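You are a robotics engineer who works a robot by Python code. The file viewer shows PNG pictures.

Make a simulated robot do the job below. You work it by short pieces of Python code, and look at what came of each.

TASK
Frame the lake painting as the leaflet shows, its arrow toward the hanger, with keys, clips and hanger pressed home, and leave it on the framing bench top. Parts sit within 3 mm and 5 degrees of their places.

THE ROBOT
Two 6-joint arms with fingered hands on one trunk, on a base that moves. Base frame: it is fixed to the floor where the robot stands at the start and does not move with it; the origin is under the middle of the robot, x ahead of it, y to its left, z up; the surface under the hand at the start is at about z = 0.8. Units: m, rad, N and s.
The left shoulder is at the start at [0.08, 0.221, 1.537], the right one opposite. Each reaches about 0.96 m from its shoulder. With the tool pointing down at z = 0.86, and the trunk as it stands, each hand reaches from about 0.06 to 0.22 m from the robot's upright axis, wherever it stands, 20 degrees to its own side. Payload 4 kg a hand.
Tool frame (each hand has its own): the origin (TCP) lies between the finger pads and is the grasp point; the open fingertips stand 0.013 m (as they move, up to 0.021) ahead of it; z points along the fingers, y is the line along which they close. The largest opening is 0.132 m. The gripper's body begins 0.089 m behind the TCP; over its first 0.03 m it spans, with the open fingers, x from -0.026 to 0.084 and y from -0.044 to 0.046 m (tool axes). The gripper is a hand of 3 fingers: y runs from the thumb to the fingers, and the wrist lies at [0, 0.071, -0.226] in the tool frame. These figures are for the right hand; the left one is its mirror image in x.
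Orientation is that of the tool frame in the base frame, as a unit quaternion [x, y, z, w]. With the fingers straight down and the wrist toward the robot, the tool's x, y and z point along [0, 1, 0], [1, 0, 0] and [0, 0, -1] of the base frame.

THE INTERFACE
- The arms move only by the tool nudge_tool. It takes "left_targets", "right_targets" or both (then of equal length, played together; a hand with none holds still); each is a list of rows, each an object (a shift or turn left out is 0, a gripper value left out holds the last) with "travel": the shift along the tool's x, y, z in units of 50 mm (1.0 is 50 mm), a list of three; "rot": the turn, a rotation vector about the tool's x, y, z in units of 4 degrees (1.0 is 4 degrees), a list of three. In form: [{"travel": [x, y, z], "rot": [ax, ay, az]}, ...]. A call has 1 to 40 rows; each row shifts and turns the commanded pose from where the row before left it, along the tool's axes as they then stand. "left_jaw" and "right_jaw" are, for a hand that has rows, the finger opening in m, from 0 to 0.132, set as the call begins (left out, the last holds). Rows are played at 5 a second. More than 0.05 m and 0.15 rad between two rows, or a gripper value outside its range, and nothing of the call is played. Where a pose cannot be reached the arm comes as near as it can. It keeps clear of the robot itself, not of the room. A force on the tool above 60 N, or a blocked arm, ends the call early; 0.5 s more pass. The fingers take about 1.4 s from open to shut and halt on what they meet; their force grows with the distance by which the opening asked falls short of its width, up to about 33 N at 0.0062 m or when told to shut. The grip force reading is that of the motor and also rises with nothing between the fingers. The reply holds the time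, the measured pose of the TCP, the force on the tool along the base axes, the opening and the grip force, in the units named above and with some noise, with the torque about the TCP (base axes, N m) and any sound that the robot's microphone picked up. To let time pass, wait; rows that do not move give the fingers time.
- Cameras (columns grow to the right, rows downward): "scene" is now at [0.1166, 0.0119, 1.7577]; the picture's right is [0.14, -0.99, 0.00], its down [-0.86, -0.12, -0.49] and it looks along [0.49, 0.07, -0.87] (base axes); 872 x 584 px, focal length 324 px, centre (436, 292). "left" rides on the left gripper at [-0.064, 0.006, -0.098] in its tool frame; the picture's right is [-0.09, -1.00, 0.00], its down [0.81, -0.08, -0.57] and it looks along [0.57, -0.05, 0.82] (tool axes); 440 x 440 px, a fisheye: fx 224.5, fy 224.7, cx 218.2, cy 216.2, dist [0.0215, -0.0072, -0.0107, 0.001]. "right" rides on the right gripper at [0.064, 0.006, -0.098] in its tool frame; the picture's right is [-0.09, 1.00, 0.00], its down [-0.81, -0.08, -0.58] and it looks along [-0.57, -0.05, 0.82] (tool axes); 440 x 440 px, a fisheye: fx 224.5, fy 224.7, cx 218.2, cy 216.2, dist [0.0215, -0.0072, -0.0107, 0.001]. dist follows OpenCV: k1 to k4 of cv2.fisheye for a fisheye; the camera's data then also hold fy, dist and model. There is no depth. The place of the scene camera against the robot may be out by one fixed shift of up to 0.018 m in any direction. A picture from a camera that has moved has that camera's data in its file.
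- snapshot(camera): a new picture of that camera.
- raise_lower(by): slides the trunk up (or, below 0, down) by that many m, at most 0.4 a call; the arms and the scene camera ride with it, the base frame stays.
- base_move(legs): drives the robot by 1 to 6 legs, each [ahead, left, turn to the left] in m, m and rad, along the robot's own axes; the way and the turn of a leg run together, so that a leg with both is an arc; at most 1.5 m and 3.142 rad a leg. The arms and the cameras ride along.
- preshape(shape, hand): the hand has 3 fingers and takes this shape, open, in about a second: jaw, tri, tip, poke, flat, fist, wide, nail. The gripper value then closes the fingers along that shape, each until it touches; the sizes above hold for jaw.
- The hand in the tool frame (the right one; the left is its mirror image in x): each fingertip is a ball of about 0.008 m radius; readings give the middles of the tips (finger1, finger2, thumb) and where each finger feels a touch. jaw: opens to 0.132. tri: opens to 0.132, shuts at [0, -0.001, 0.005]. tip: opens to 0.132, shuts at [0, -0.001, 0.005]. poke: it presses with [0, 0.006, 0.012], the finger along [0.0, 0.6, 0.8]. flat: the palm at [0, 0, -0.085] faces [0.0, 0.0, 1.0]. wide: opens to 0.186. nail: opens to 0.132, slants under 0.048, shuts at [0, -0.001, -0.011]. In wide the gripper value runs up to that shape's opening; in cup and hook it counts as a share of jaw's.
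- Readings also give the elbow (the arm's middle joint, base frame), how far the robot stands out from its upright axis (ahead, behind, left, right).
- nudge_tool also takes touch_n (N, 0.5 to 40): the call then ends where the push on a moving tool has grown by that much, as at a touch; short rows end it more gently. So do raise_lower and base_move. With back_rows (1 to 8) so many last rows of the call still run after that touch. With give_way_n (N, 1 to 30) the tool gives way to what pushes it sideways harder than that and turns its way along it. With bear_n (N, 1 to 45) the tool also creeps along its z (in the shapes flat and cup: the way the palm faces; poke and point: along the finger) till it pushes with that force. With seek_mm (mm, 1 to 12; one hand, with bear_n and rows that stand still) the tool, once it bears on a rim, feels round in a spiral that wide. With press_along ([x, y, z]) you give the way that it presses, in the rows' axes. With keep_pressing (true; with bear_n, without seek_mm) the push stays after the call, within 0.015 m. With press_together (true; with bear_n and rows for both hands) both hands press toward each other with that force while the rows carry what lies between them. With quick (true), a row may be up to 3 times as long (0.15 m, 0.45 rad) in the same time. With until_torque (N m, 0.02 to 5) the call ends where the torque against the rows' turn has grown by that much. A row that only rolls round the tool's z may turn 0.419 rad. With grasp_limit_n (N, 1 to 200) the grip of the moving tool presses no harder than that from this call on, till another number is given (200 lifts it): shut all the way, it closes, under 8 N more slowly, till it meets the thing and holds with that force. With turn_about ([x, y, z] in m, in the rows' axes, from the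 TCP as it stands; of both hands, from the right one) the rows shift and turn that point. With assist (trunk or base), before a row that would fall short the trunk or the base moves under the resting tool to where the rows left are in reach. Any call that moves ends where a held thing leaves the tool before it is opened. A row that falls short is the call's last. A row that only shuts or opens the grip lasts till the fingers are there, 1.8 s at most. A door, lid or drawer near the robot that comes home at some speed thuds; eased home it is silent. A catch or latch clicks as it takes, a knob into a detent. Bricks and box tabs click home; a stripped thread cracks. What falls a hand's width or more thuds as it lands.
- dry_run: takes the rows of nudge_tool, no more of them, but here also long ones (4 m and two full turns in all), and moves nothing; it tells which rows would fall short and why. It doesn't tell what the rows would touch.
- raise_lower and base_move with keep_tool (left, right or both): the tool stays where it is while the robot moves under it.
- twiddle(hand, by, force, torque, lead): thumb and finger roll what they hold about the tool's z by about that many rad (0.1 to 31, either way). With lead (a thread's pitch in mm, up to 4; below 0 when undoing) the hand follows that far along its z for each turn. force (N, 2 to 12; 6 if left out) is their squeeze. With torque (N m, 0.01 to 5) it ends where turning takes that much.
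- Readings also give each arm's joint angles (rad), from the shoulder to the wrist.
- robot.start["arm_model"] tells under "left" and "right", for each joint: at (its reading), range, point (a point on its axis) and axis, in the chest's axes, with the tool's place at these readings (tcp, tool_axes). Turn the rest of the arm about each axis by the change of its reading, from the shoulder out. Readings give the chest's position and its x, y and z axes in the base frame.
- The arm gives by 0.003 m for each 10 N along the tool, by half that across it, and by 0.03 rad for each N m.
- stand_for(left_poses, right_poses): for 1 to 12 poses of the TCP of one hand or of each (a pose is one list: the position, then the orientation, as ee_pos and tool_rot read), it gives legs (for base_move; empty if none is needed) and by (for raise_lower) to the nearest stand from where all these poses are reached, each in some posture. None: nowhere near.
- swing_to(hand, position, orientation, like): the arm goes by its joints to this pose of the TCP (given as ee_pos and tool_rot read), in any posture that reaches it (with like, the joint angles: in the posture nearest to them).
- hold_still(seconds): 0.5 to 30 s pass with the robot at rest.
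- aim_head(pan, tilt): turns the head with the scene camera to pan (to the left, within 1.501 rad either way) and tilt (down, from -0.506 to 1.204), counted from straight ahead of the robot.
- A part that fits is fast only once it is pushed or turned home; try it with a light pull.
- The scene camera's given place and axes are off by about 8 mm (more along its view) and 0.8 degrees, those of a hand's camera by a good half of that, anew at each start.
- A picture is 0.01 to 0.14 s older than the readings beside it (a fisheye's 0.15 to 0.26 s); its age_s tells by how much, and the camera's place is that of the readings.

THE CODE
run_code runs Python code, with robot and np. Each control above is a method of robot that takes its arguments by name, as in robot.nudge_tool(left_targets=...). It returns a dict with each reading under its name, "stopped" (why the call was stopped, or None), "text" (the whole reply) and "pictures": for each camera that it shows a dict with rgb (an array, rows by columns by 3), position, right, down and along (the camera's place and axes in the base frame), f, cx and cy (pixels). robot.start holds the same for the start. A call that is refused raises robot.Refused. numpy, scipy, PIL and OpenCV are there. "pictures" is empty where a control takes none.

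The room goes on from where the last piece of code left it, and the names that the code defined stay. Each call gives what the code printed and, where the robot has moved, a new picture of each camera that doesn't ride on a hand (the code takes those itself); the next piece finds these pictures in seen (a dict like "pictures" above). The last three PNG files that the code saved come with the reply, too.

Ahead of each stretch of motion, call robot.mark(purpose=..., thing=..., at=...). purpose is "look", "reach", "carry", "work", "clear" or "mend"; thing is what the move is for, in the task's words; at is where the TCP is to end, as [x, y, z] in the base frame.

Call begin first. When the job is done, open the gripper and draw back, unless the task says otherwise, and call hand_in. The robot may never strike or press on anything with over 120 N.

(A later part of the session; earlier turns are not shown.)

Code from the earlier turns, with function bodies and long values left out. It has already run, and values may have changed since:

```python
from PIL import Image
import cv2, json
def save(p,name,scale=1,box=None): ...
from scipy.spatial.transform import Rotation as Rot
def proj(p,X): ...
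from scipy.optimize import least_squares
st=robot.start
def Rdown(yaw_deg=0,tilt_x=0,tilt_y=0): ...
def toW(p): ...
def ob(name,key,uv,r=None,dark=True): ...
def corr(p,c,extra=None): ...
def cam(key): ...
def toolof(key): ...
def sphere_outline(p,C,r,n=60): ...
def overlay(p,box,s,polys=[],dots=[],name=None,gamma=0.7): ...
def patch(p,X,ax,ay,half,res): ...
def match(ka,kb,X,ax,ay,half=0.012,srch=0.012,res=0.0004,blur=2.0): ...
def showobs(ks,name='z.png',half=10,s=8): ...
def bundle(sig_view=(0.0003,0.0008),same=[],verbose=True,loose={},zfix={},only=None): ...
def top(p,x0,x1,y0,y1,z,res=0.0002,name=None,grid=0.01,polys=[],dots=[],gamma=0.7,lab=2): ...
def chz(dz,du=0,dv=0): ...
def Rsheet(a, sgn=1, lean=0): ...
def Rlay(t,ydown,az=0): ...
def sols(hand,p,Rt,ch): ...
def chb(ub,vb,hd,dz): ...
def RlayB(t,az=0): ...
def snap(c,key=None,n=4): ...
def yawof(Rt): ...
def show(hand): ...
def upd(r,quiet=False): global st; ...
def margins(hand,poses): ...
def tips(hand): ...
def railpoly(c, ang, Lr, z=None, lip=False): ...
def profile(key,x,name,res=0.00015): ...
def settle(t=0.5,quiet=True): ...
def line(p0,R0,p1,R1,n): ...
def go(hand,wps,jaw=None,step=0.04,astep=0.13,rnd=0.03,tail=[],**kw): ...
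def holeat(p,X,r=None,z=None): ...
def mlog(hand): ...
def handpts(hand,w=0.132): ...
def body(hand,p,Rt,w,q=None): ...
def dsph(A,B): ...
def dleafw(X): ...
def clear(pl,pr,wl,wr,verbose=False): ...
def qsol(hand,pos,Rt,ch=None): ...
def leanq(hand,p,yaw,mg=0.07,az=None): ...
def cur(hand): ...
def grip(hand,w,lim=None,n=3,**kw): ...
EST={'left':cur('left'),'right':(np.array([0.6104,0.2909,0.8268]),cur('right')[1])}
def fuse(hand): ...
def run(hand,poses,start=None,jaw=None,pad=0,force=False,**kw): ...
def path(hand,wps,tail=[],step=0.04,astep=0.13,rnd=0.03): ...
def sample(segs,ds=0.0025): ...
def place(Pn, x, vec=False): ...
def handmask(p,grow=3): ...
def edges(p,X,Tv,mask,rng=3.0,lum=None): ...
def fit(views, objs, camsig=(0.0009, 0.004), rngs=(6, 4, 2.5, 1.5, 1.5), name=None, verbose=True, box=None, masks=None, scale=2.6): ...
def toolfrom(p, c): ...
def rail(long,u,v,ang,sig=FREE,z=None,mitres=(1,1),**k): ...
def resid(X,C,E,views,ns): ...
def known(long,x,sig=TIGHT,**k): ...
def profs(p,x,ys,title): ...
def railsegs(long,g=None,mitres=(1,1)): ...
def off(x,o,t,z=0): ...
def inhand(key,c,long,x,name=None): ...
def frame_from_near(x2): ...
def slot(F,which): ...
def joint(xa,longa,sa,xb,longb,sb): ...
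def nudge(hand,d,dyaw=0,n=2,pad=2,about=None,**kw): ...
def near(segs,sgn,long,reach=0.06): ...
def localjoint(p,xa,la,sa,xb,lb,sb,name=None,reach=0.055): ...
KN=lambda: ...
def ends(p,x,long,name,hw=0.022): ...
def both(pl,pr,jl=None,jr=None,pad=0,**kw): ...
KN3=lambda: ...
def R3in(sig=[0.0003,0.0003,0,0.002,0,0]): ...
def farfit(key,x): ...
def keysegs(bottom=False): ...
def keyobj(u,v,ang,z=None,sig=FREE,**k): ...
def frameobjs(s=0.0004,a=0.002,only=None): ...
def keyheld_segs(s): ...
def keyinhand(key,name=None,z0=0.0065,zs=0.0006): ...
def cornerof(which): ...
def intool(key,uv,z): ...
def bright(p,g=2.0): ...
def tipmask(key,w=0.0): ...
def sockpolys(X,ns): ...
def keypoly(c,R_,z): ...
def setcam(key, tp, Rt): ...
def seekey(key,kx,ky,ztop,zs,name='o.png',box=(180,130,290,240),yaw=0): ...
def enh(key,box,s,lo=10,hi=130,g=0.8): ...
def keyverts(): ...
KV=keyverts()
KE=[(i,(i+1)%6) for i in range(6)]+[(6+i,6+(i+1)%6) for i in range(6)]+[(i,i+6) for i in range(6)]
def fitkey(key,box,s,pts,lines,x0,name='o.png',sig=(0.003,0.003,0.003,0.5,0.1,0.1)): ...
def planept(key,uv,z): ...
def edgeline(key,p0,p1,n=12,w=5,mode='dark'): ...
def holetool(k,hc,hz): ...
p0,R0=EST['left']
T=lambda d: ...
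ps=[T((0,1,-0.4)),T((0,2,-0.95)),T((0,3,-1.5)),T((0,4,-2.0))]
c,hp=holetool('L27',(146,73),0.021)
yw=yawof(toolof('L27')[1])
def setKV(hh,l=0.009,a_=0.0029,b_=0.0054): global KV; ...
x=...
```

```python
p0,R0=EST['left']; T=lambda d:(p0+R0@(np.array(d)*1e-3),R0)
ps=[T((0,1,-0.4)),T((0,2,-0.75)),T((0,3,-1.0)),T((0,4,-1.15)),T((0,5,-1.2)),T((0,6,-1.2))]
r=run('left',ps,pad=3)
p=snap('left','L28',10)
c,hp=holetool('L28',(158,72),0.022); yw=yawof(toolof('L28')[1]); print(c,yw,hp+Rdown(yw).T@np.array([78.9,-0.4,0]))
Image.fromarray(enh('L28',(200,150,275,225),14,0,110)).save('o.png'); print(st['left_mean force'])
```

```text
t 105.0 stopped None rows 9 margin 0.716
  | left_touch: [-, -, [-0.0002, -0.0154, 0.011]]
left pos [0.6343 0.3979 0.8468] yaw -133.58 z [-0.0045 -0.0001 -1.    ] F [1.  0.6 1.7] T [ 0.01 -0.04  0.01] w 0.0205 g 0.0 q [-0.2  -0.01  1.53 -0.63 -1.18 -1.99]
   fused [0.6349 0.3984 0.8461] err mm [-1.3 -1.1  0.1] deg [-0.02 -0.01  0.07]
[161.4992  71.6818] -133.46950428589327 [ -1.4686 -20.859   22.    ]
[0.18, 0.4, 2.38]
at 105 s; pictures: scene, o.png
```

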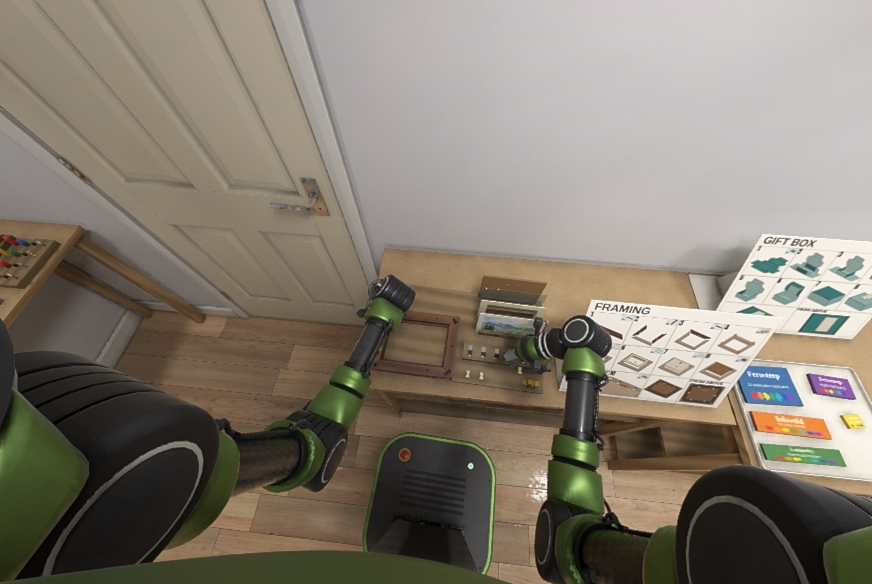

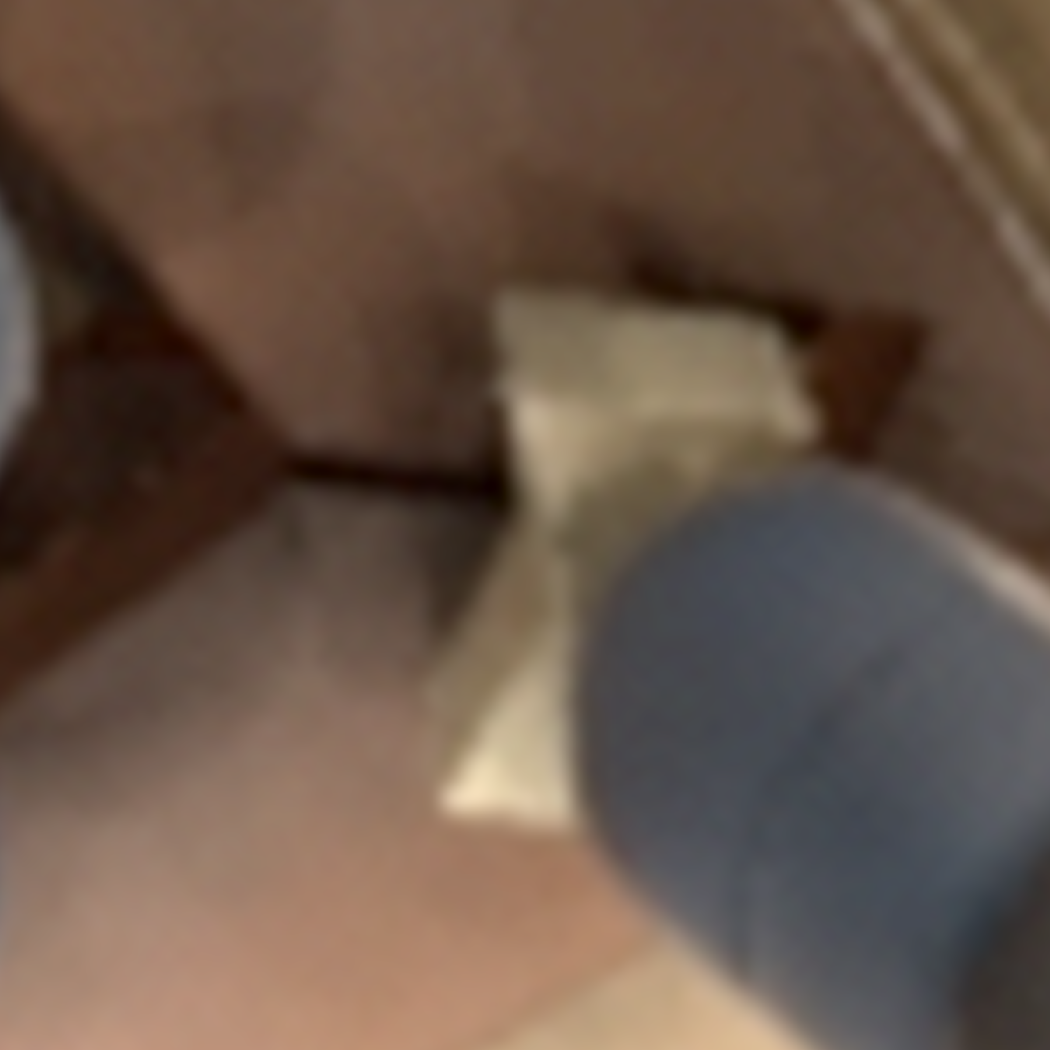

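```python
setKV(0.010)
x=fitkey('L28',np.array((200,150,275,225)),14,[(0,(815,432)),(3,(437,810)),(11,(497,285)),(6,(775,315)),(5,(508,398))],[((3,2),[(570,828)]),((9,3),[(432,700)])],np.array([-0.001,-0.014,0.0155,0,0,0]),sig=(0.003,0.003,0.001,0.5,0.1,0.1),name='o2.png')
for q in [(632,265),(285,463),(495,485),(928,318)]: print(q,planept('L28',(200+q[0]/14,150+q[1]/14),0.022).round(1))
p0,R0=EST['left']; T=lambda d:(p0+R0@(np.array(d)*1e-3),R0)
dy=x[1]*1e3+1.4
ps=[T((0,0,-1.8)),T((0,-2,-2.5)),T((0,dy*0.55,-2)),T((0,dy,0))]
r=run('left',ps,pad=3)
p=snap('left','L29',10)
Image.fromarray(enh('L29',(190,150,265,225),14,0,110)).save('o.png'); print(st['left_mean force'])
```

```text
centre mm [ -0.5 -12.9  14.8] rot deg [ 0.7 -0.5  1.7] sd [0.4 0.2 0.8] [1.4 1.6 0.8] res [-1.   0.2  0.4  0.1  0.2 -0.3 -0.4  0.3  0.7 -0.1 -0.4 -0.1  0.2  0.4 -0.7  0.  -0.1  0.3]
(632, 265) [-10.  -13.2  22. ]
(285, 463) [-0.  -0.5 22. ]
(495, 485) [ 0.2 -9.1 22. ]
(928, 318) [ -9.1 -25.5  22. ]
t 106.5 stopped None rows 7 margin 0.707
left pos [0.6433 0.4069 0.8457] yaw -133.58 z [-0.0045 -0.0001 -1.    ] F [-0.6 -0.   0.1] T [ 0.01 -0.02  0.  ] w 0.0205 g 0.1 q [-0.18  0.01  1.51 -0.62 -1.17 -2.01]
   fused [0.6431 0.4067 0.8455] err mm [-1.  -1.1 -0.5] deg [-0.02  0.03 -0.03]
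[0.01, 0.0, 0.27]
at 107 s; pictures: scene, o2.png, o.png
```

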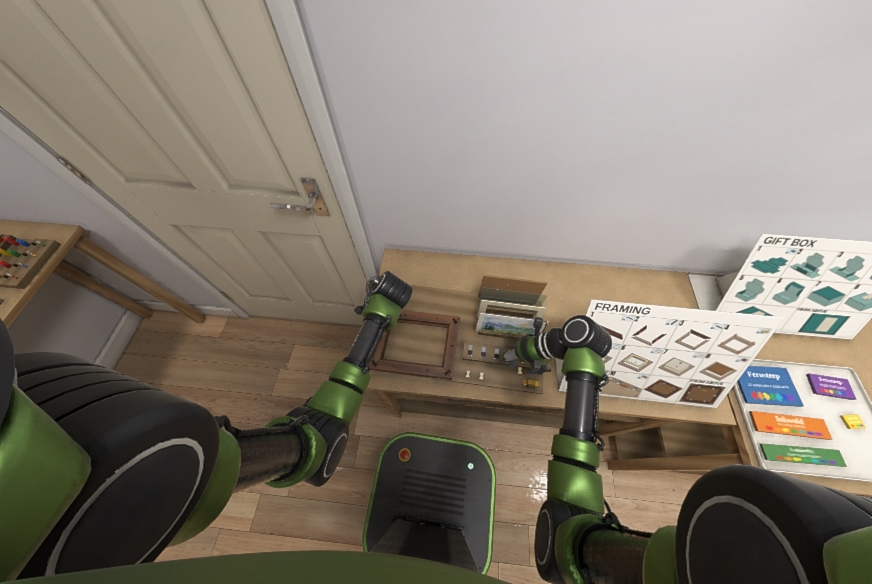

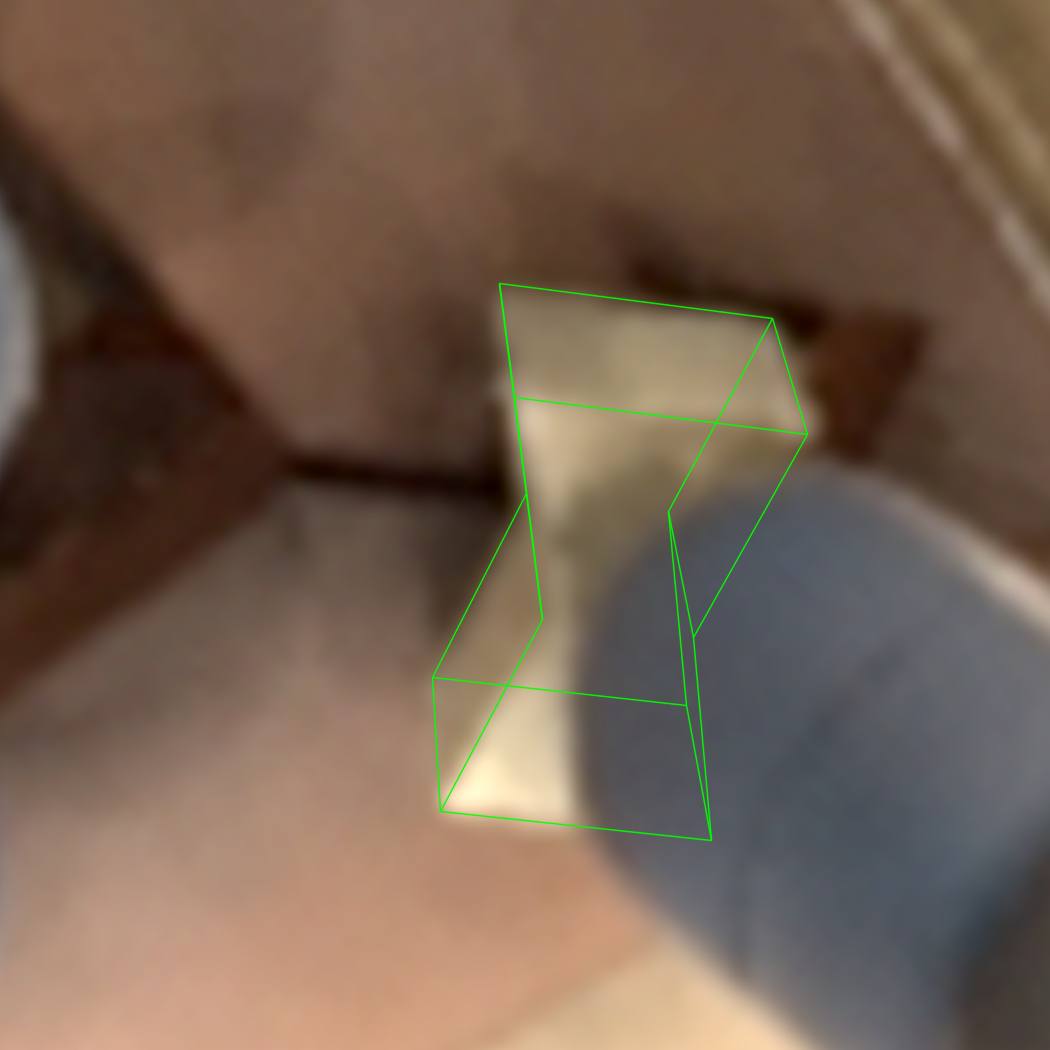

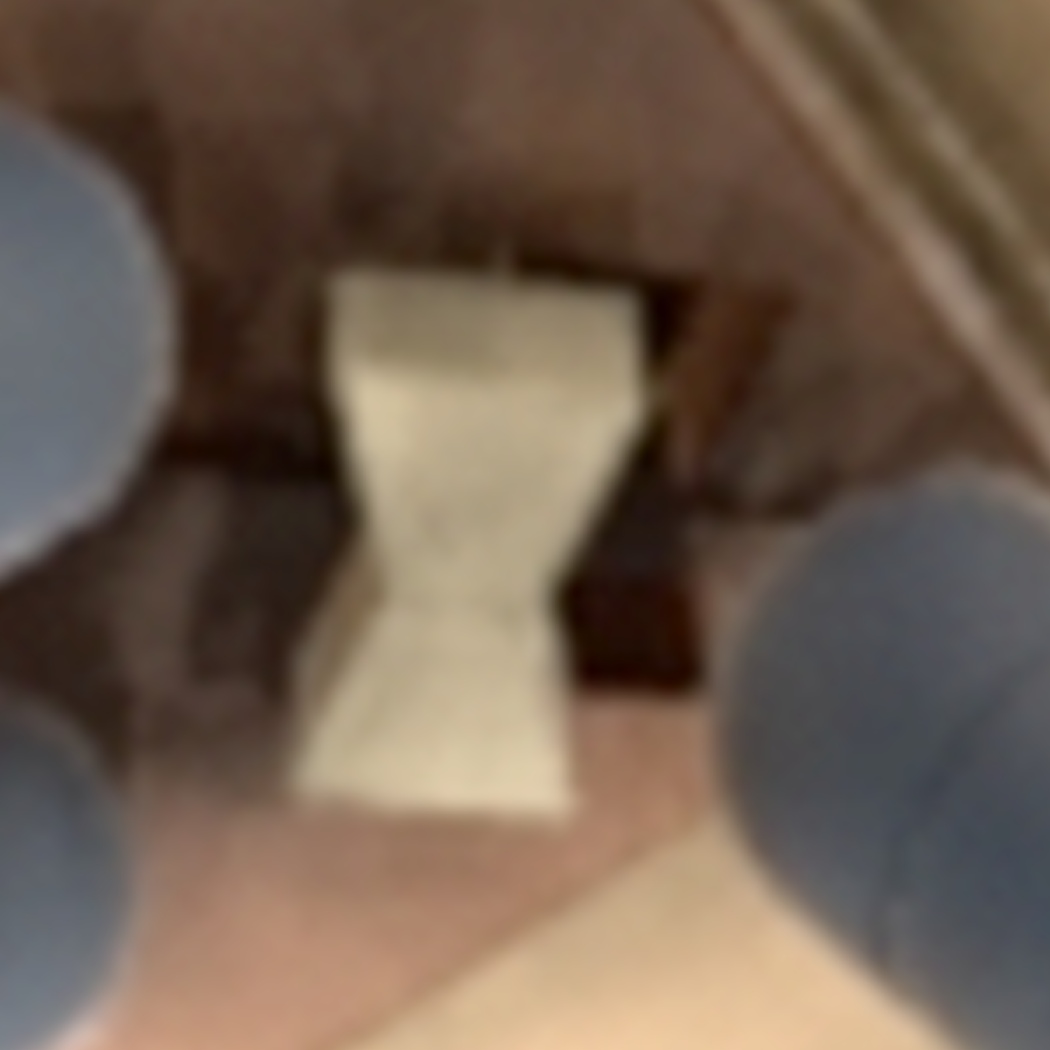

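```python
x=fitkey('L29',np.array((190,150,265,225)),14,[(0,(652,398)),(3,(290,797)),(2,(578,822)),(11,(330,268)),(6,(640,290)),(5,(335,365)),(1,(552,600)),(4,(385,590))],[((9,3),[(295,690)])],np.array([-0.001,-0.0014,0.0148,0,0,0]),sig=(0.003,0.003,0.001,0.5,0.1,0.1),name='o2.png')
for z in (0.020,0.022):
  print(z)
  for n,q in dict(nearL=(497,243),nearR=(797,298),w3=(698,482),w4=(688,520),farR=(707,698),farmid=(580,690),m1=(170,450),m2=(335,465),m3=(790,510),r4o1=(690,828),r4o2=(370,1040),r3o1=(700,0),r3o2=(1030,440)).items(): print('  ',n,planept('L29',(190+q[0]/14,150+q[1]/14),z).round(1))
Image.fromarray(enh('L29',(215,160,255,205),24,5,70)).save('o.png')
```

```text
centre mm [-0.9 -1.7 14. ] rot deg [-0.7  2.1  1.3] sd [0.4 0.1 0.8] [1.3 1.5 0.7] res [-0.8 -0.5  0.7 -0.  -0.3 -0.1  1.8 -0.9 -2.  -0.1  1.1 -0.2 -1.1  1.1  0.2  0.5 -0.5  0.  -0.1 -0.8 -0.   0.4  0.2]
0.02
   nearL [-10.8  -2.2  20. ]
   nearR [ -9.6 -14.1  20. ]
   w3 [ -1.2 -11.3  20. ]
   w4 [  0.6 -11.2  20. ]
   farR [  8.8 -13.1  20. ]
   farmid [ 8.9 -7.8 20. ]
   m1 [-0.7  9.8 20. ]
   m2 [-0.6  3.2 20. ]
   m3 [ -0.3 -15.2  20. ]
   r4o1 [ 15.3 -13.3  20. ]
   r4o2 [28.  -0.6 20. ]
   r3o1 [-21.3  -8.7  20. ]
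   r3o2 [ -4.5 -24.4  20. ]
0.022
   nearL [-9.9 -2.4 22. ]
   nearR [ -8.7 -14.4  22. ]
   w3 [ -0.2 -11.6  22. ]
   w4 [  1.6 -11.5  22. ]
   farR [ 10.  -13.4  22. ]
   farmid [10.1 -8.  22. ]
   m1 [ 0.3  9.9 22. ]
   m2 [ 0.4  3.2 22. ]
   m3 [  0.7 -15.6  22. ]
   r4o1 [ 16.7 -13.6  22. ]
   r4o2 [29.5 -0.7 22. ]
   r3o1 [-20.7  -9.   22. ]
   r3o2 [ -3.5 -24.9  22. ]
at 107 s; pictures: o2.png, o.png
```

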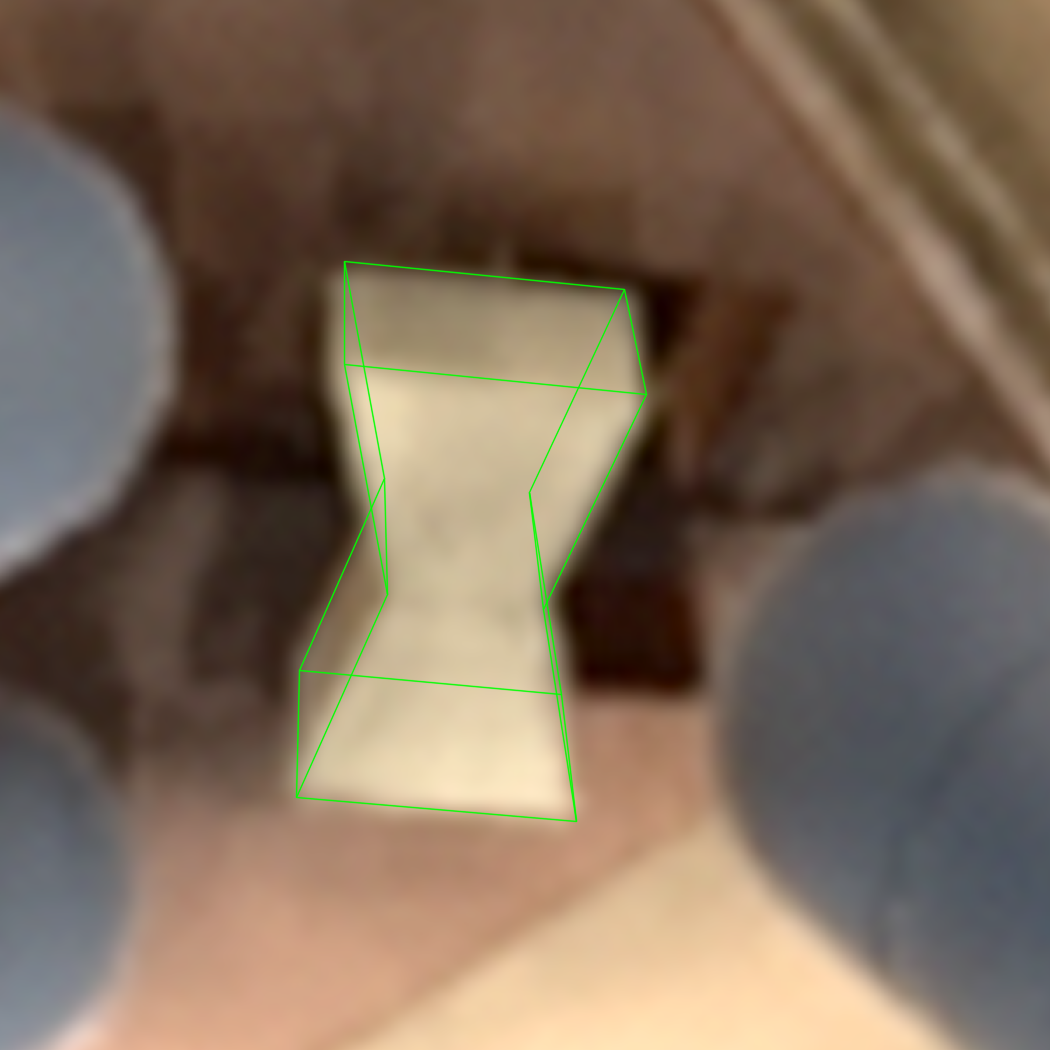

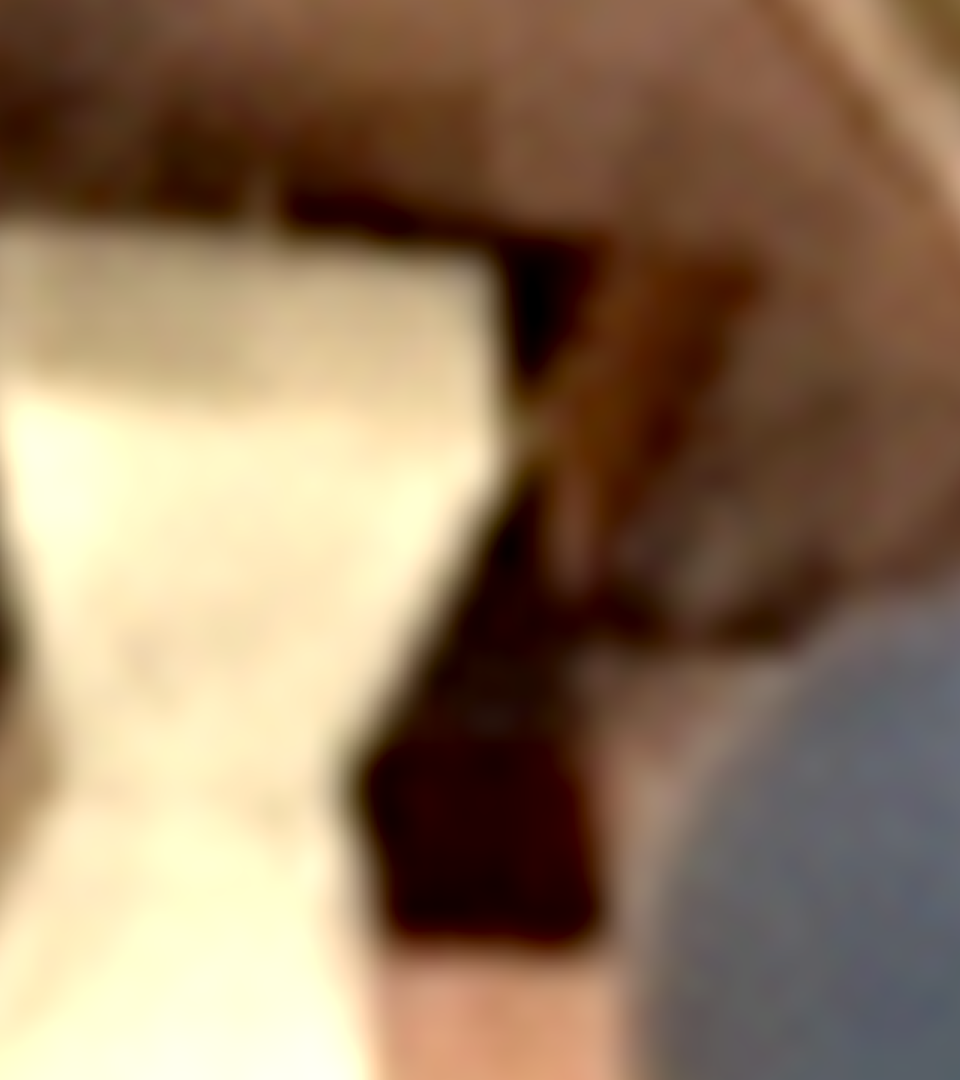

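```python
r=nudge('left',(0,0,-4.7),n=2,pad=1)
r=grip('left',0.0,lim=20,n=5)
print(st['left_touch'])
p=snap('left','L30',10)
Image.fromarray(enh('L30',(190,150,265,225),14,0,110)).save('o.png'); print(st['left_mean force'])
```

```text
t 107.6 stopped None rows 3 margin 0.69
left pos [0.6426 0.406  0.8398] yaw -133.58 z [-0.0045 -0.0001 -1.    ] F [0.2 0.2 0.4] T [-0.02  0.03  0.01] w 0.0205 g 0.0 q [-0.18  0.01  1.5  -0.62 -1.16 -2.  ]
   fused [0.6425 0.4068 0.8405] err mm [-1.5 -0.9 -0.8] deg [0.01 0.01 0.  ]
t 109.5 stopped None
  | left_touch: [-, [0.0092, 0.0036, 0.008], [0.0017, -0.0011, 0.0082]]
left pos [0.6428 0.4067 0.8414] yaw -133.58 z [-0.0045 -0.0001 -1.    ] F [0.  0.9 2.6] T [ 0.02  0.01 -0.02] w 0.0032 g 20.5 q [-0.18  0.01  1.5  -0.62 -1.16 -2.  ]
   tips [[-0.0113, 0.0032, 0.0024], [0.0119, 0.0073, 0.005], [-0.0001, -0.0031, 0.0007]]
[None, [0.0092, 0.0036, 0.008], [0.0017, -0.0011, 0.0082]]
[-0.14, 0.42, 1.51]
at 110 s; pictures: scene, o.png
```

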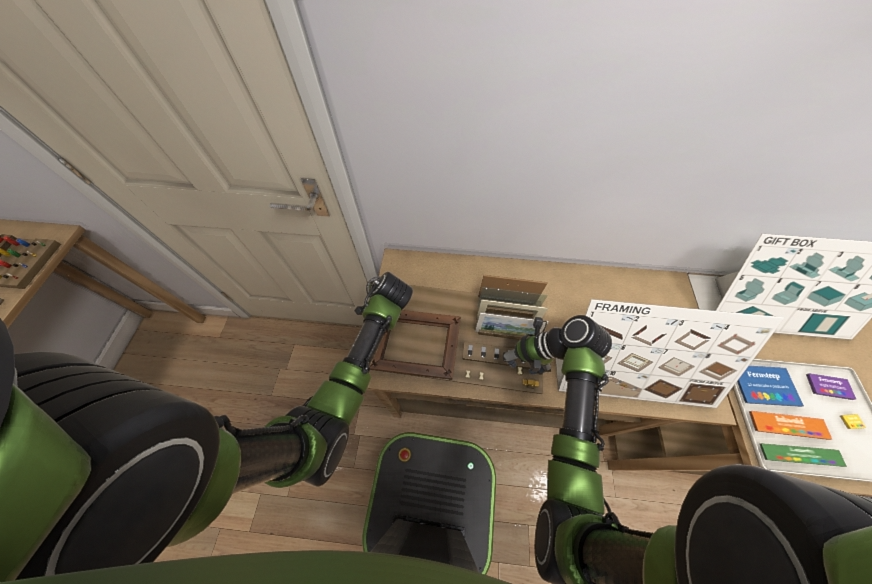

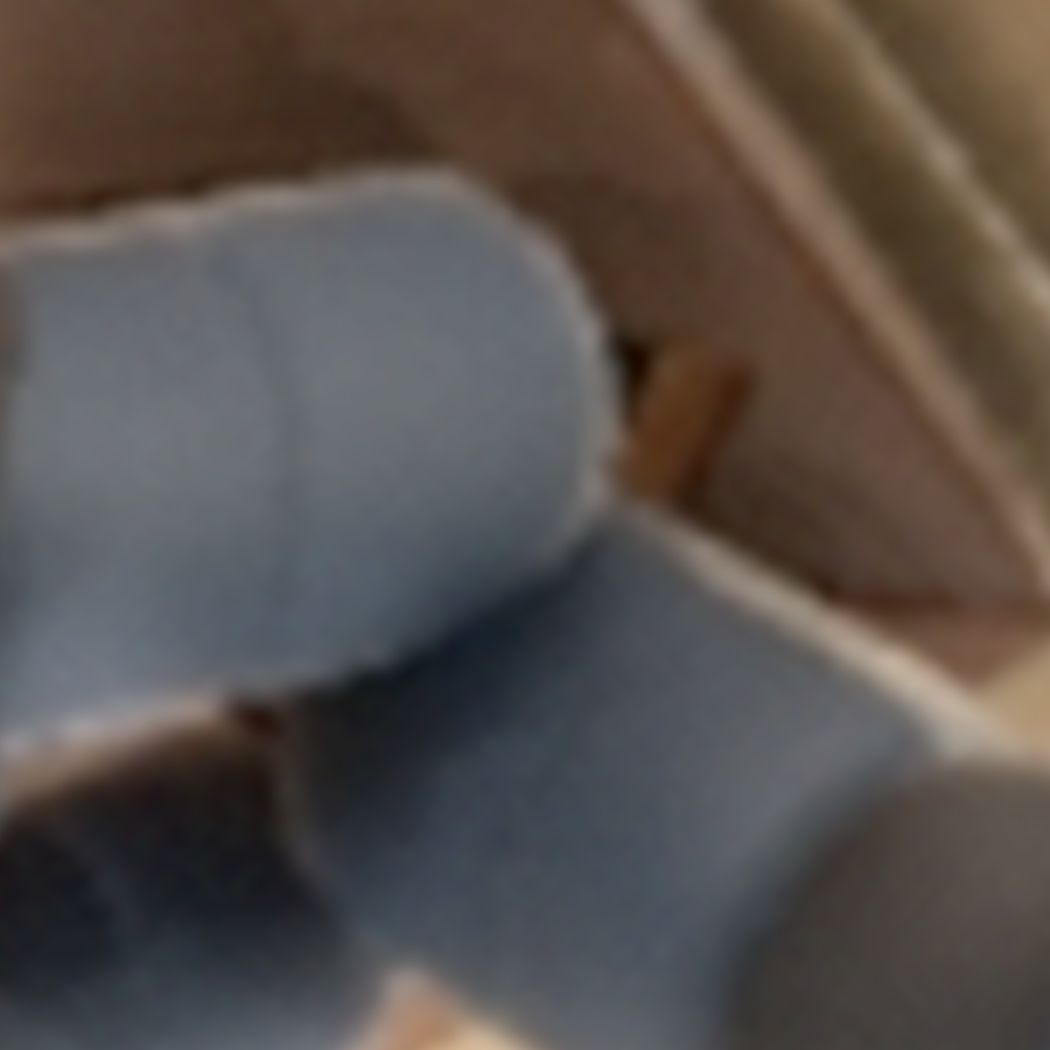

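```python
r=nudge('left',(0,0,2.0),n=1,pad=1)
print(st['left_touch'])
r=grip('left',0.02,lim=8,n=3)
p=snap('left','L31',10)
Image.fromarray(enh('L31',(185,145,265,225),13,0,110)).save('o.png'); print(st['left_mean force'])
```

```text
t 110.0 stopped None rows 2 margin 0.697
  | left_touch: [-, [0.0091, 0.0024, 0.0081], [0.0017, -0.0004, 0.0082]]
left pos [0.6427 0.4066 0.8418] yaw -133.58 z [-0.0045 -0.0001 -1.    ] F [0.7 0.8 1.5] T [0.04 0.01 0.  ] w 0.0031 g 20.3 q [-0.18  0.01  1.5  -0.62 -1.16 -2.  ]
   fused [0.6429 0.4069 0.8424] err mm [-1.1 -0.8 -0.8] deg [-0.   -0.05  0.01]
[None, [0.0091, 0.0024, 0.0081], [0.0017, -0.0004, 0.0082]]
t 111.4 stopped None
left pos [0.6427 0.4065 0.8418] yaw -133.58 z [-0.0045 -0.0001 -1.    ] F [-0.3  0.1  0.3] T [-0.03  0.    0.01] w 0.0197 g 0.0 q [-0.18  0.01  1.5  -0.62 -1.16 -2.  ]
   tips [[-0.0115, 0.0178, 0.0049], [0.0122, 0.0174, 0.0056], [-0.0007, -0.0188, 0.0037]]
[-0.19, -0.03, 0.09]
at 111 s; pictures: scene, o.png
```

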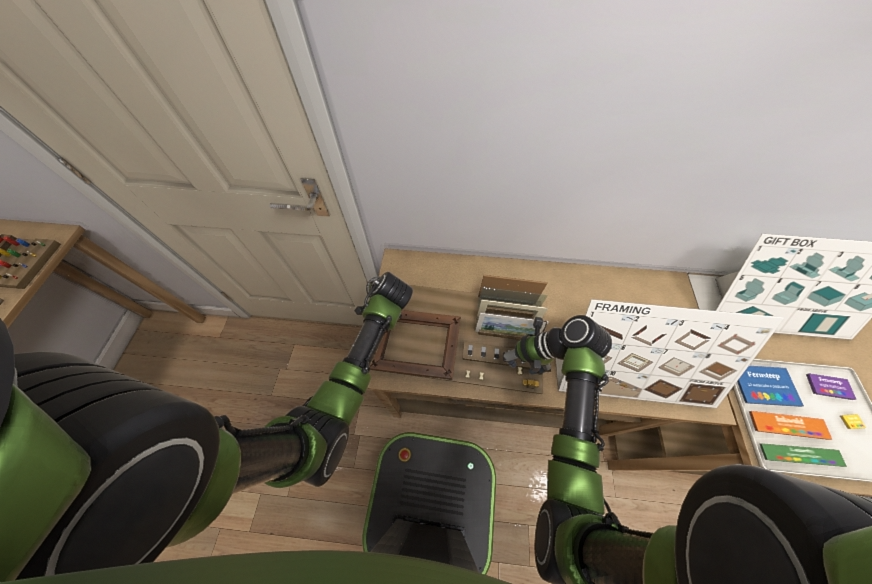

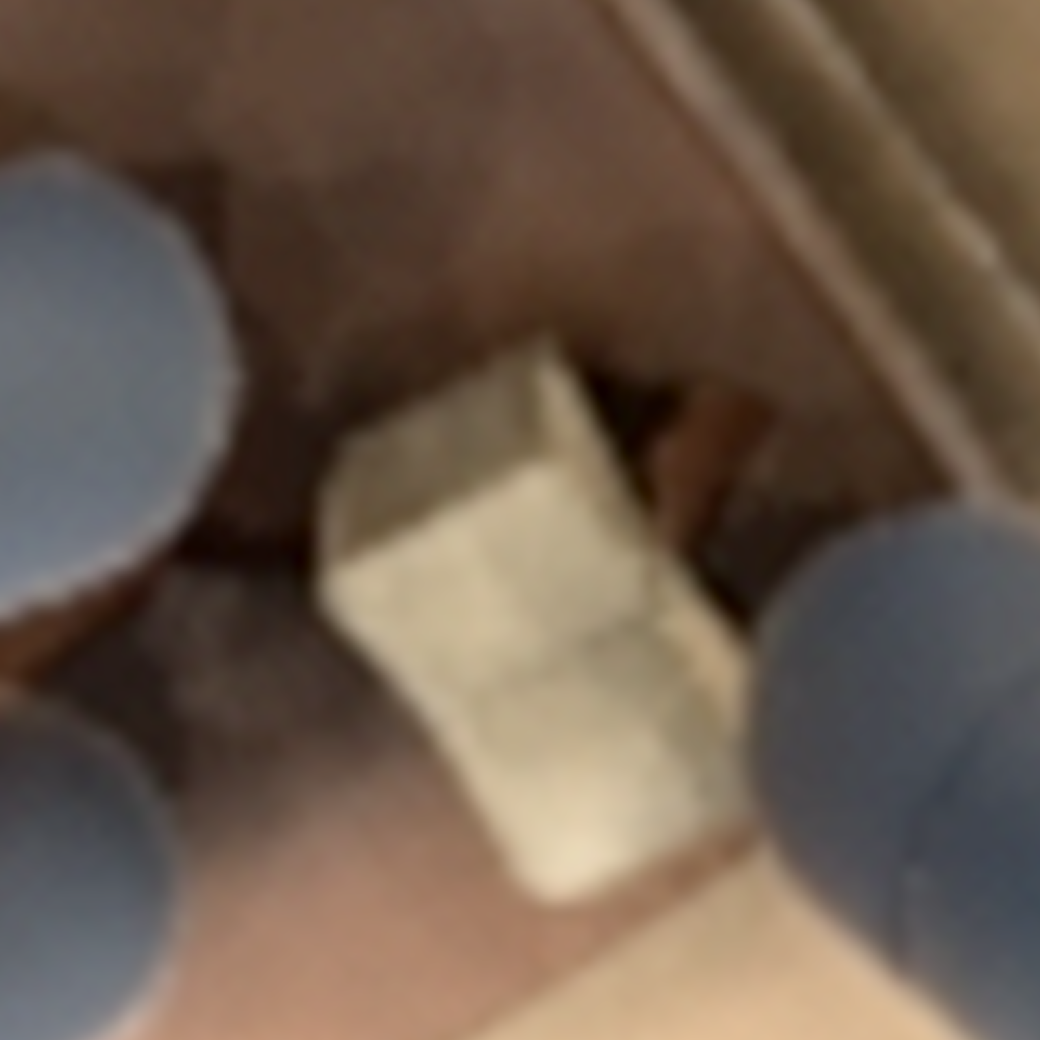

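```python
p=snap('left','L31',30)
a=enh('L31',(202,163,250,221),18,20,125,1.3)
p=snap('right','R22',20)
save(cam('R22'),'R22.png',2.5)
Image.fromarray(a).save('o.png')
for k in ['L15','L16','L17']: print(k,toolof(k)[0])
Image.fromarray(np.hstack([enh(k,(195,150,255,225),10,0,130) for k in ['L16','L17']])).save('o2.png')
```

```text
L15 [0.7324 0.3436 0.8218]
L16 [0.7324 0.3435 0.8216]
L17 [0.7336 0.344  0.8259]
at 111 s; pictures: R22.png, o.png, o2.png
```

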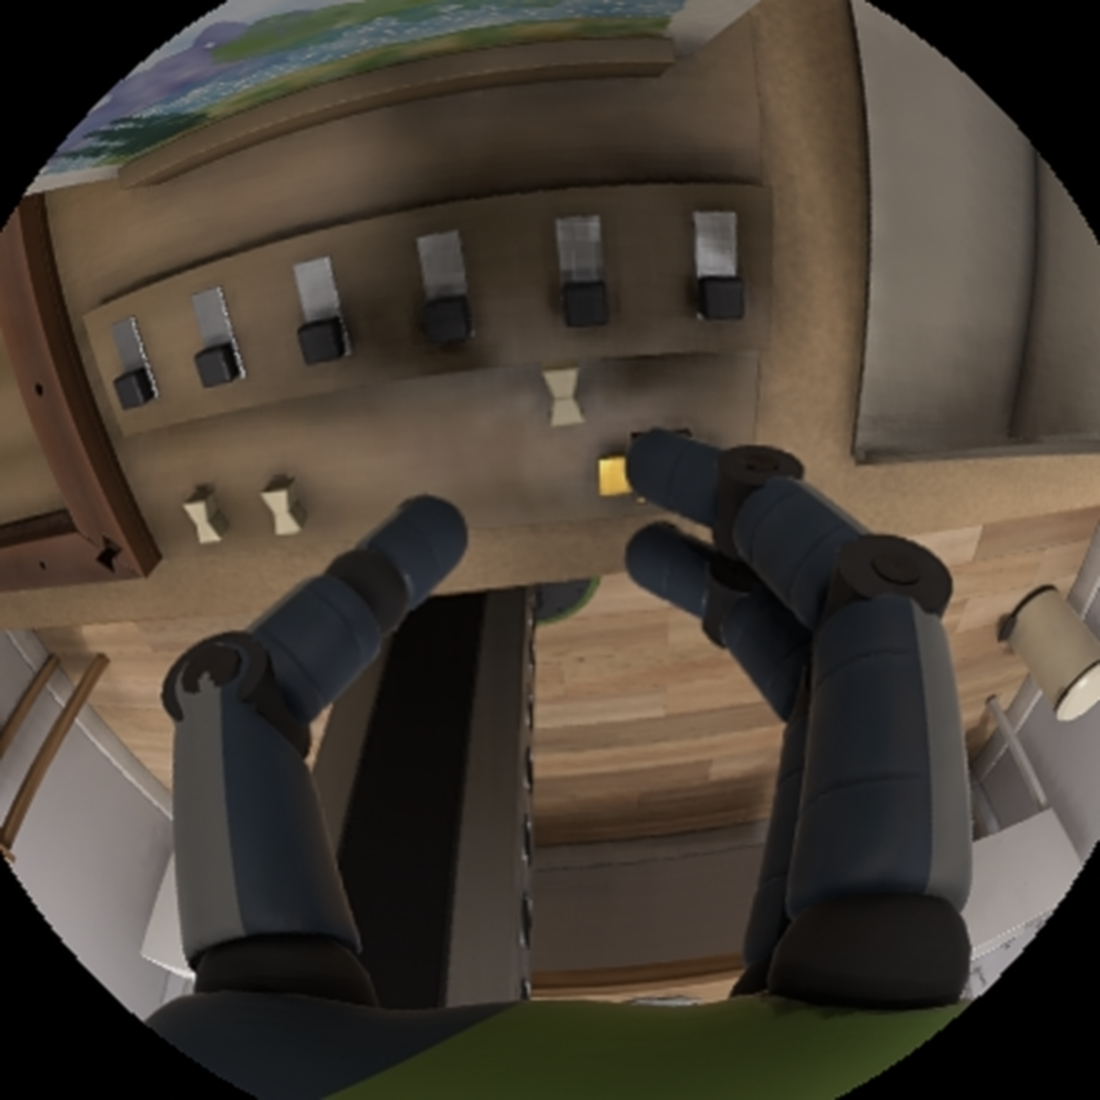

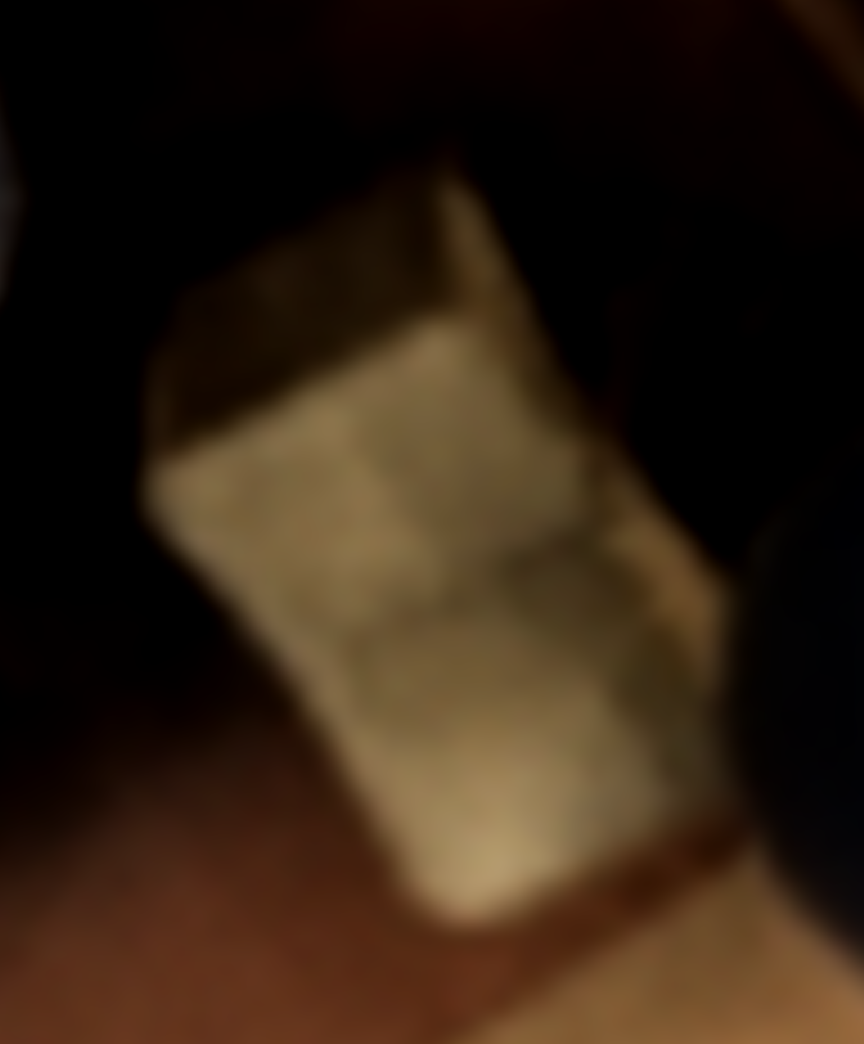

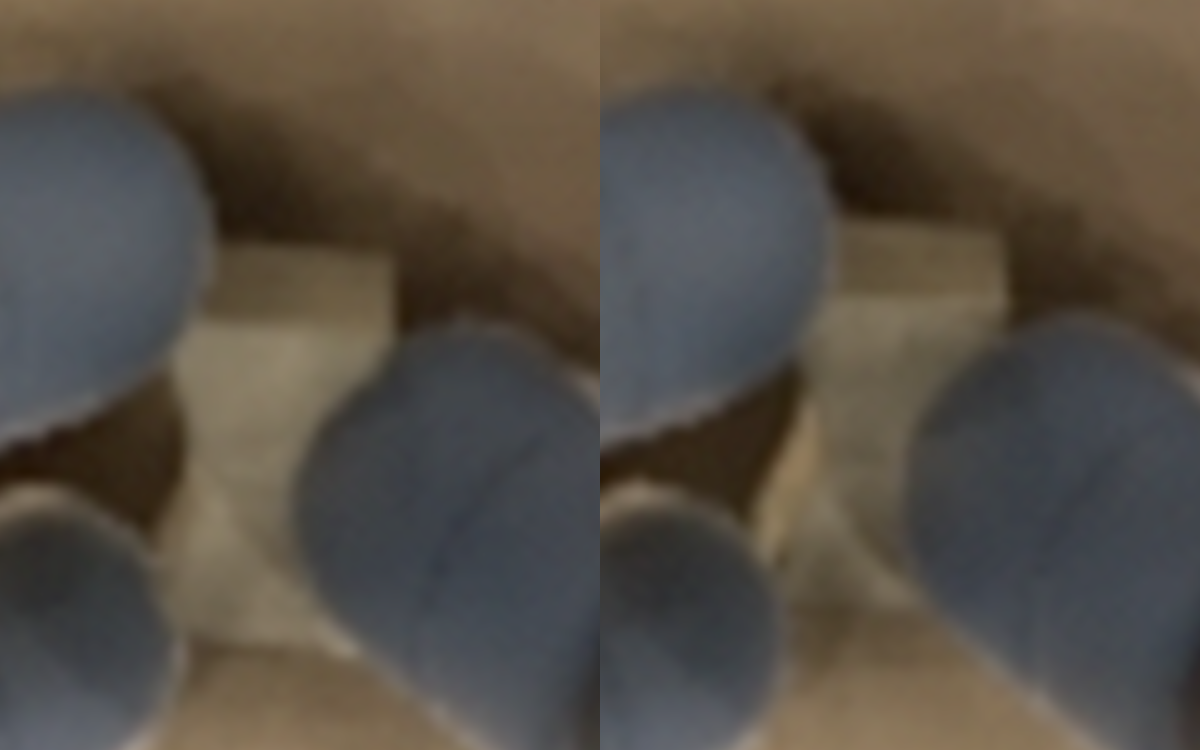

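```python
setKV(0.010)
# model rolled by -90 deg about x: top face toward the thumb, left flank up
from scipy.spatial.transform import Rotation as Rot
def fitkey2(key,box,s,pts,lines,c0,yaw0,roll,zfix,name='o.png'):
    tp,Rt=toolof(key); pp=cam(key); box=np.array(box)
    def P3(x): return np.r_[x[:2],x[3]]+Rot.from_euler('xz',[roll,x[2]],degrees=True).apply(KV)
    def uv(x): return (proj(pp,tp+P3(x)@Rt.T)-box[:2])*s
    def f(x):
        U=uv(x); r=[]
        for i,q in pts: r+=list((U[i]-q)/8)
        for (i,j),qs in lines:
            d=(U[j]-U[i]); d/=np.linalg.norm(d)
            for q in qs: r.append(((q[0]-U[i][0])*d[1]-(q[1]-U[i][1])*d[0])/8)
        return np.r_[r,(x[3]-zfix)/0.0002]
    sol=least_squares(f,np.r_[c0,yaw0,zfix],x_scale=[1e-3,1e-3,1,1e-3]); x=sol.x
    print('centre mm',(x[[0,1,3]]*1e3).round(1),'yaw',x[2].round(1),'res',sol.fun.round(1))
    im=np.ascontiguousarray(enh(key,box,s,0,115)); U=uv(x)
    for i,j in KE: cv2.line(im,tuple(U[i].round().astype(int).tolist()),tuple(U[j].round().astype(int).tolist()),(0,255,0),1,cv2.LINE_AA)
    Image.fromarray(im).save(name); return x
x=fitkey2('L31',(185,145,265,225),13,[(5,(560,455)),(0,(548,332)),(4,(660,615))],[((5,11),[(345,567),(450,510)]),((3,9),[(600,890),(720,832)]),((4,10),[(480,700)]),((0,6),[(360,428)])],(0.002,-0.004),-30,-90,0.0132)
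c,hp=holetool('L31',(137,73),0.0186); yw=yawof(toolof('L31')[1]); print(c,yw,hp+Rdown(yw).T@np.array([78.9,-0.4,0]))
for q in [(778,402),(180,548),(310,555)]: print(q,planept('L31',(185+q[0]/13,145+q[1]/13),0.0186).round(1))
save(cam('L31'),'L31.png',2.5)
```

```text
centre mm [ 1.1 -4.3 13.1] yaw -34.1 res [-0.1  0.5  0.3  1.3  0.3 -0.9  0.3 -0.3  1.1  0.6  0.7 -1.1 -0.3]
[135.1446  73.5382] -133.50366509792102 [-1.0255 -8.6408 18.6   ]
(778, 402) [ -7.4 -13.1  18.6]
(180, 548) [ 1.8 11.4 18.6]
(310, 555) [ 1.7  5.8 18.6]
at 111 s; pictures: o.png, L31.png
```

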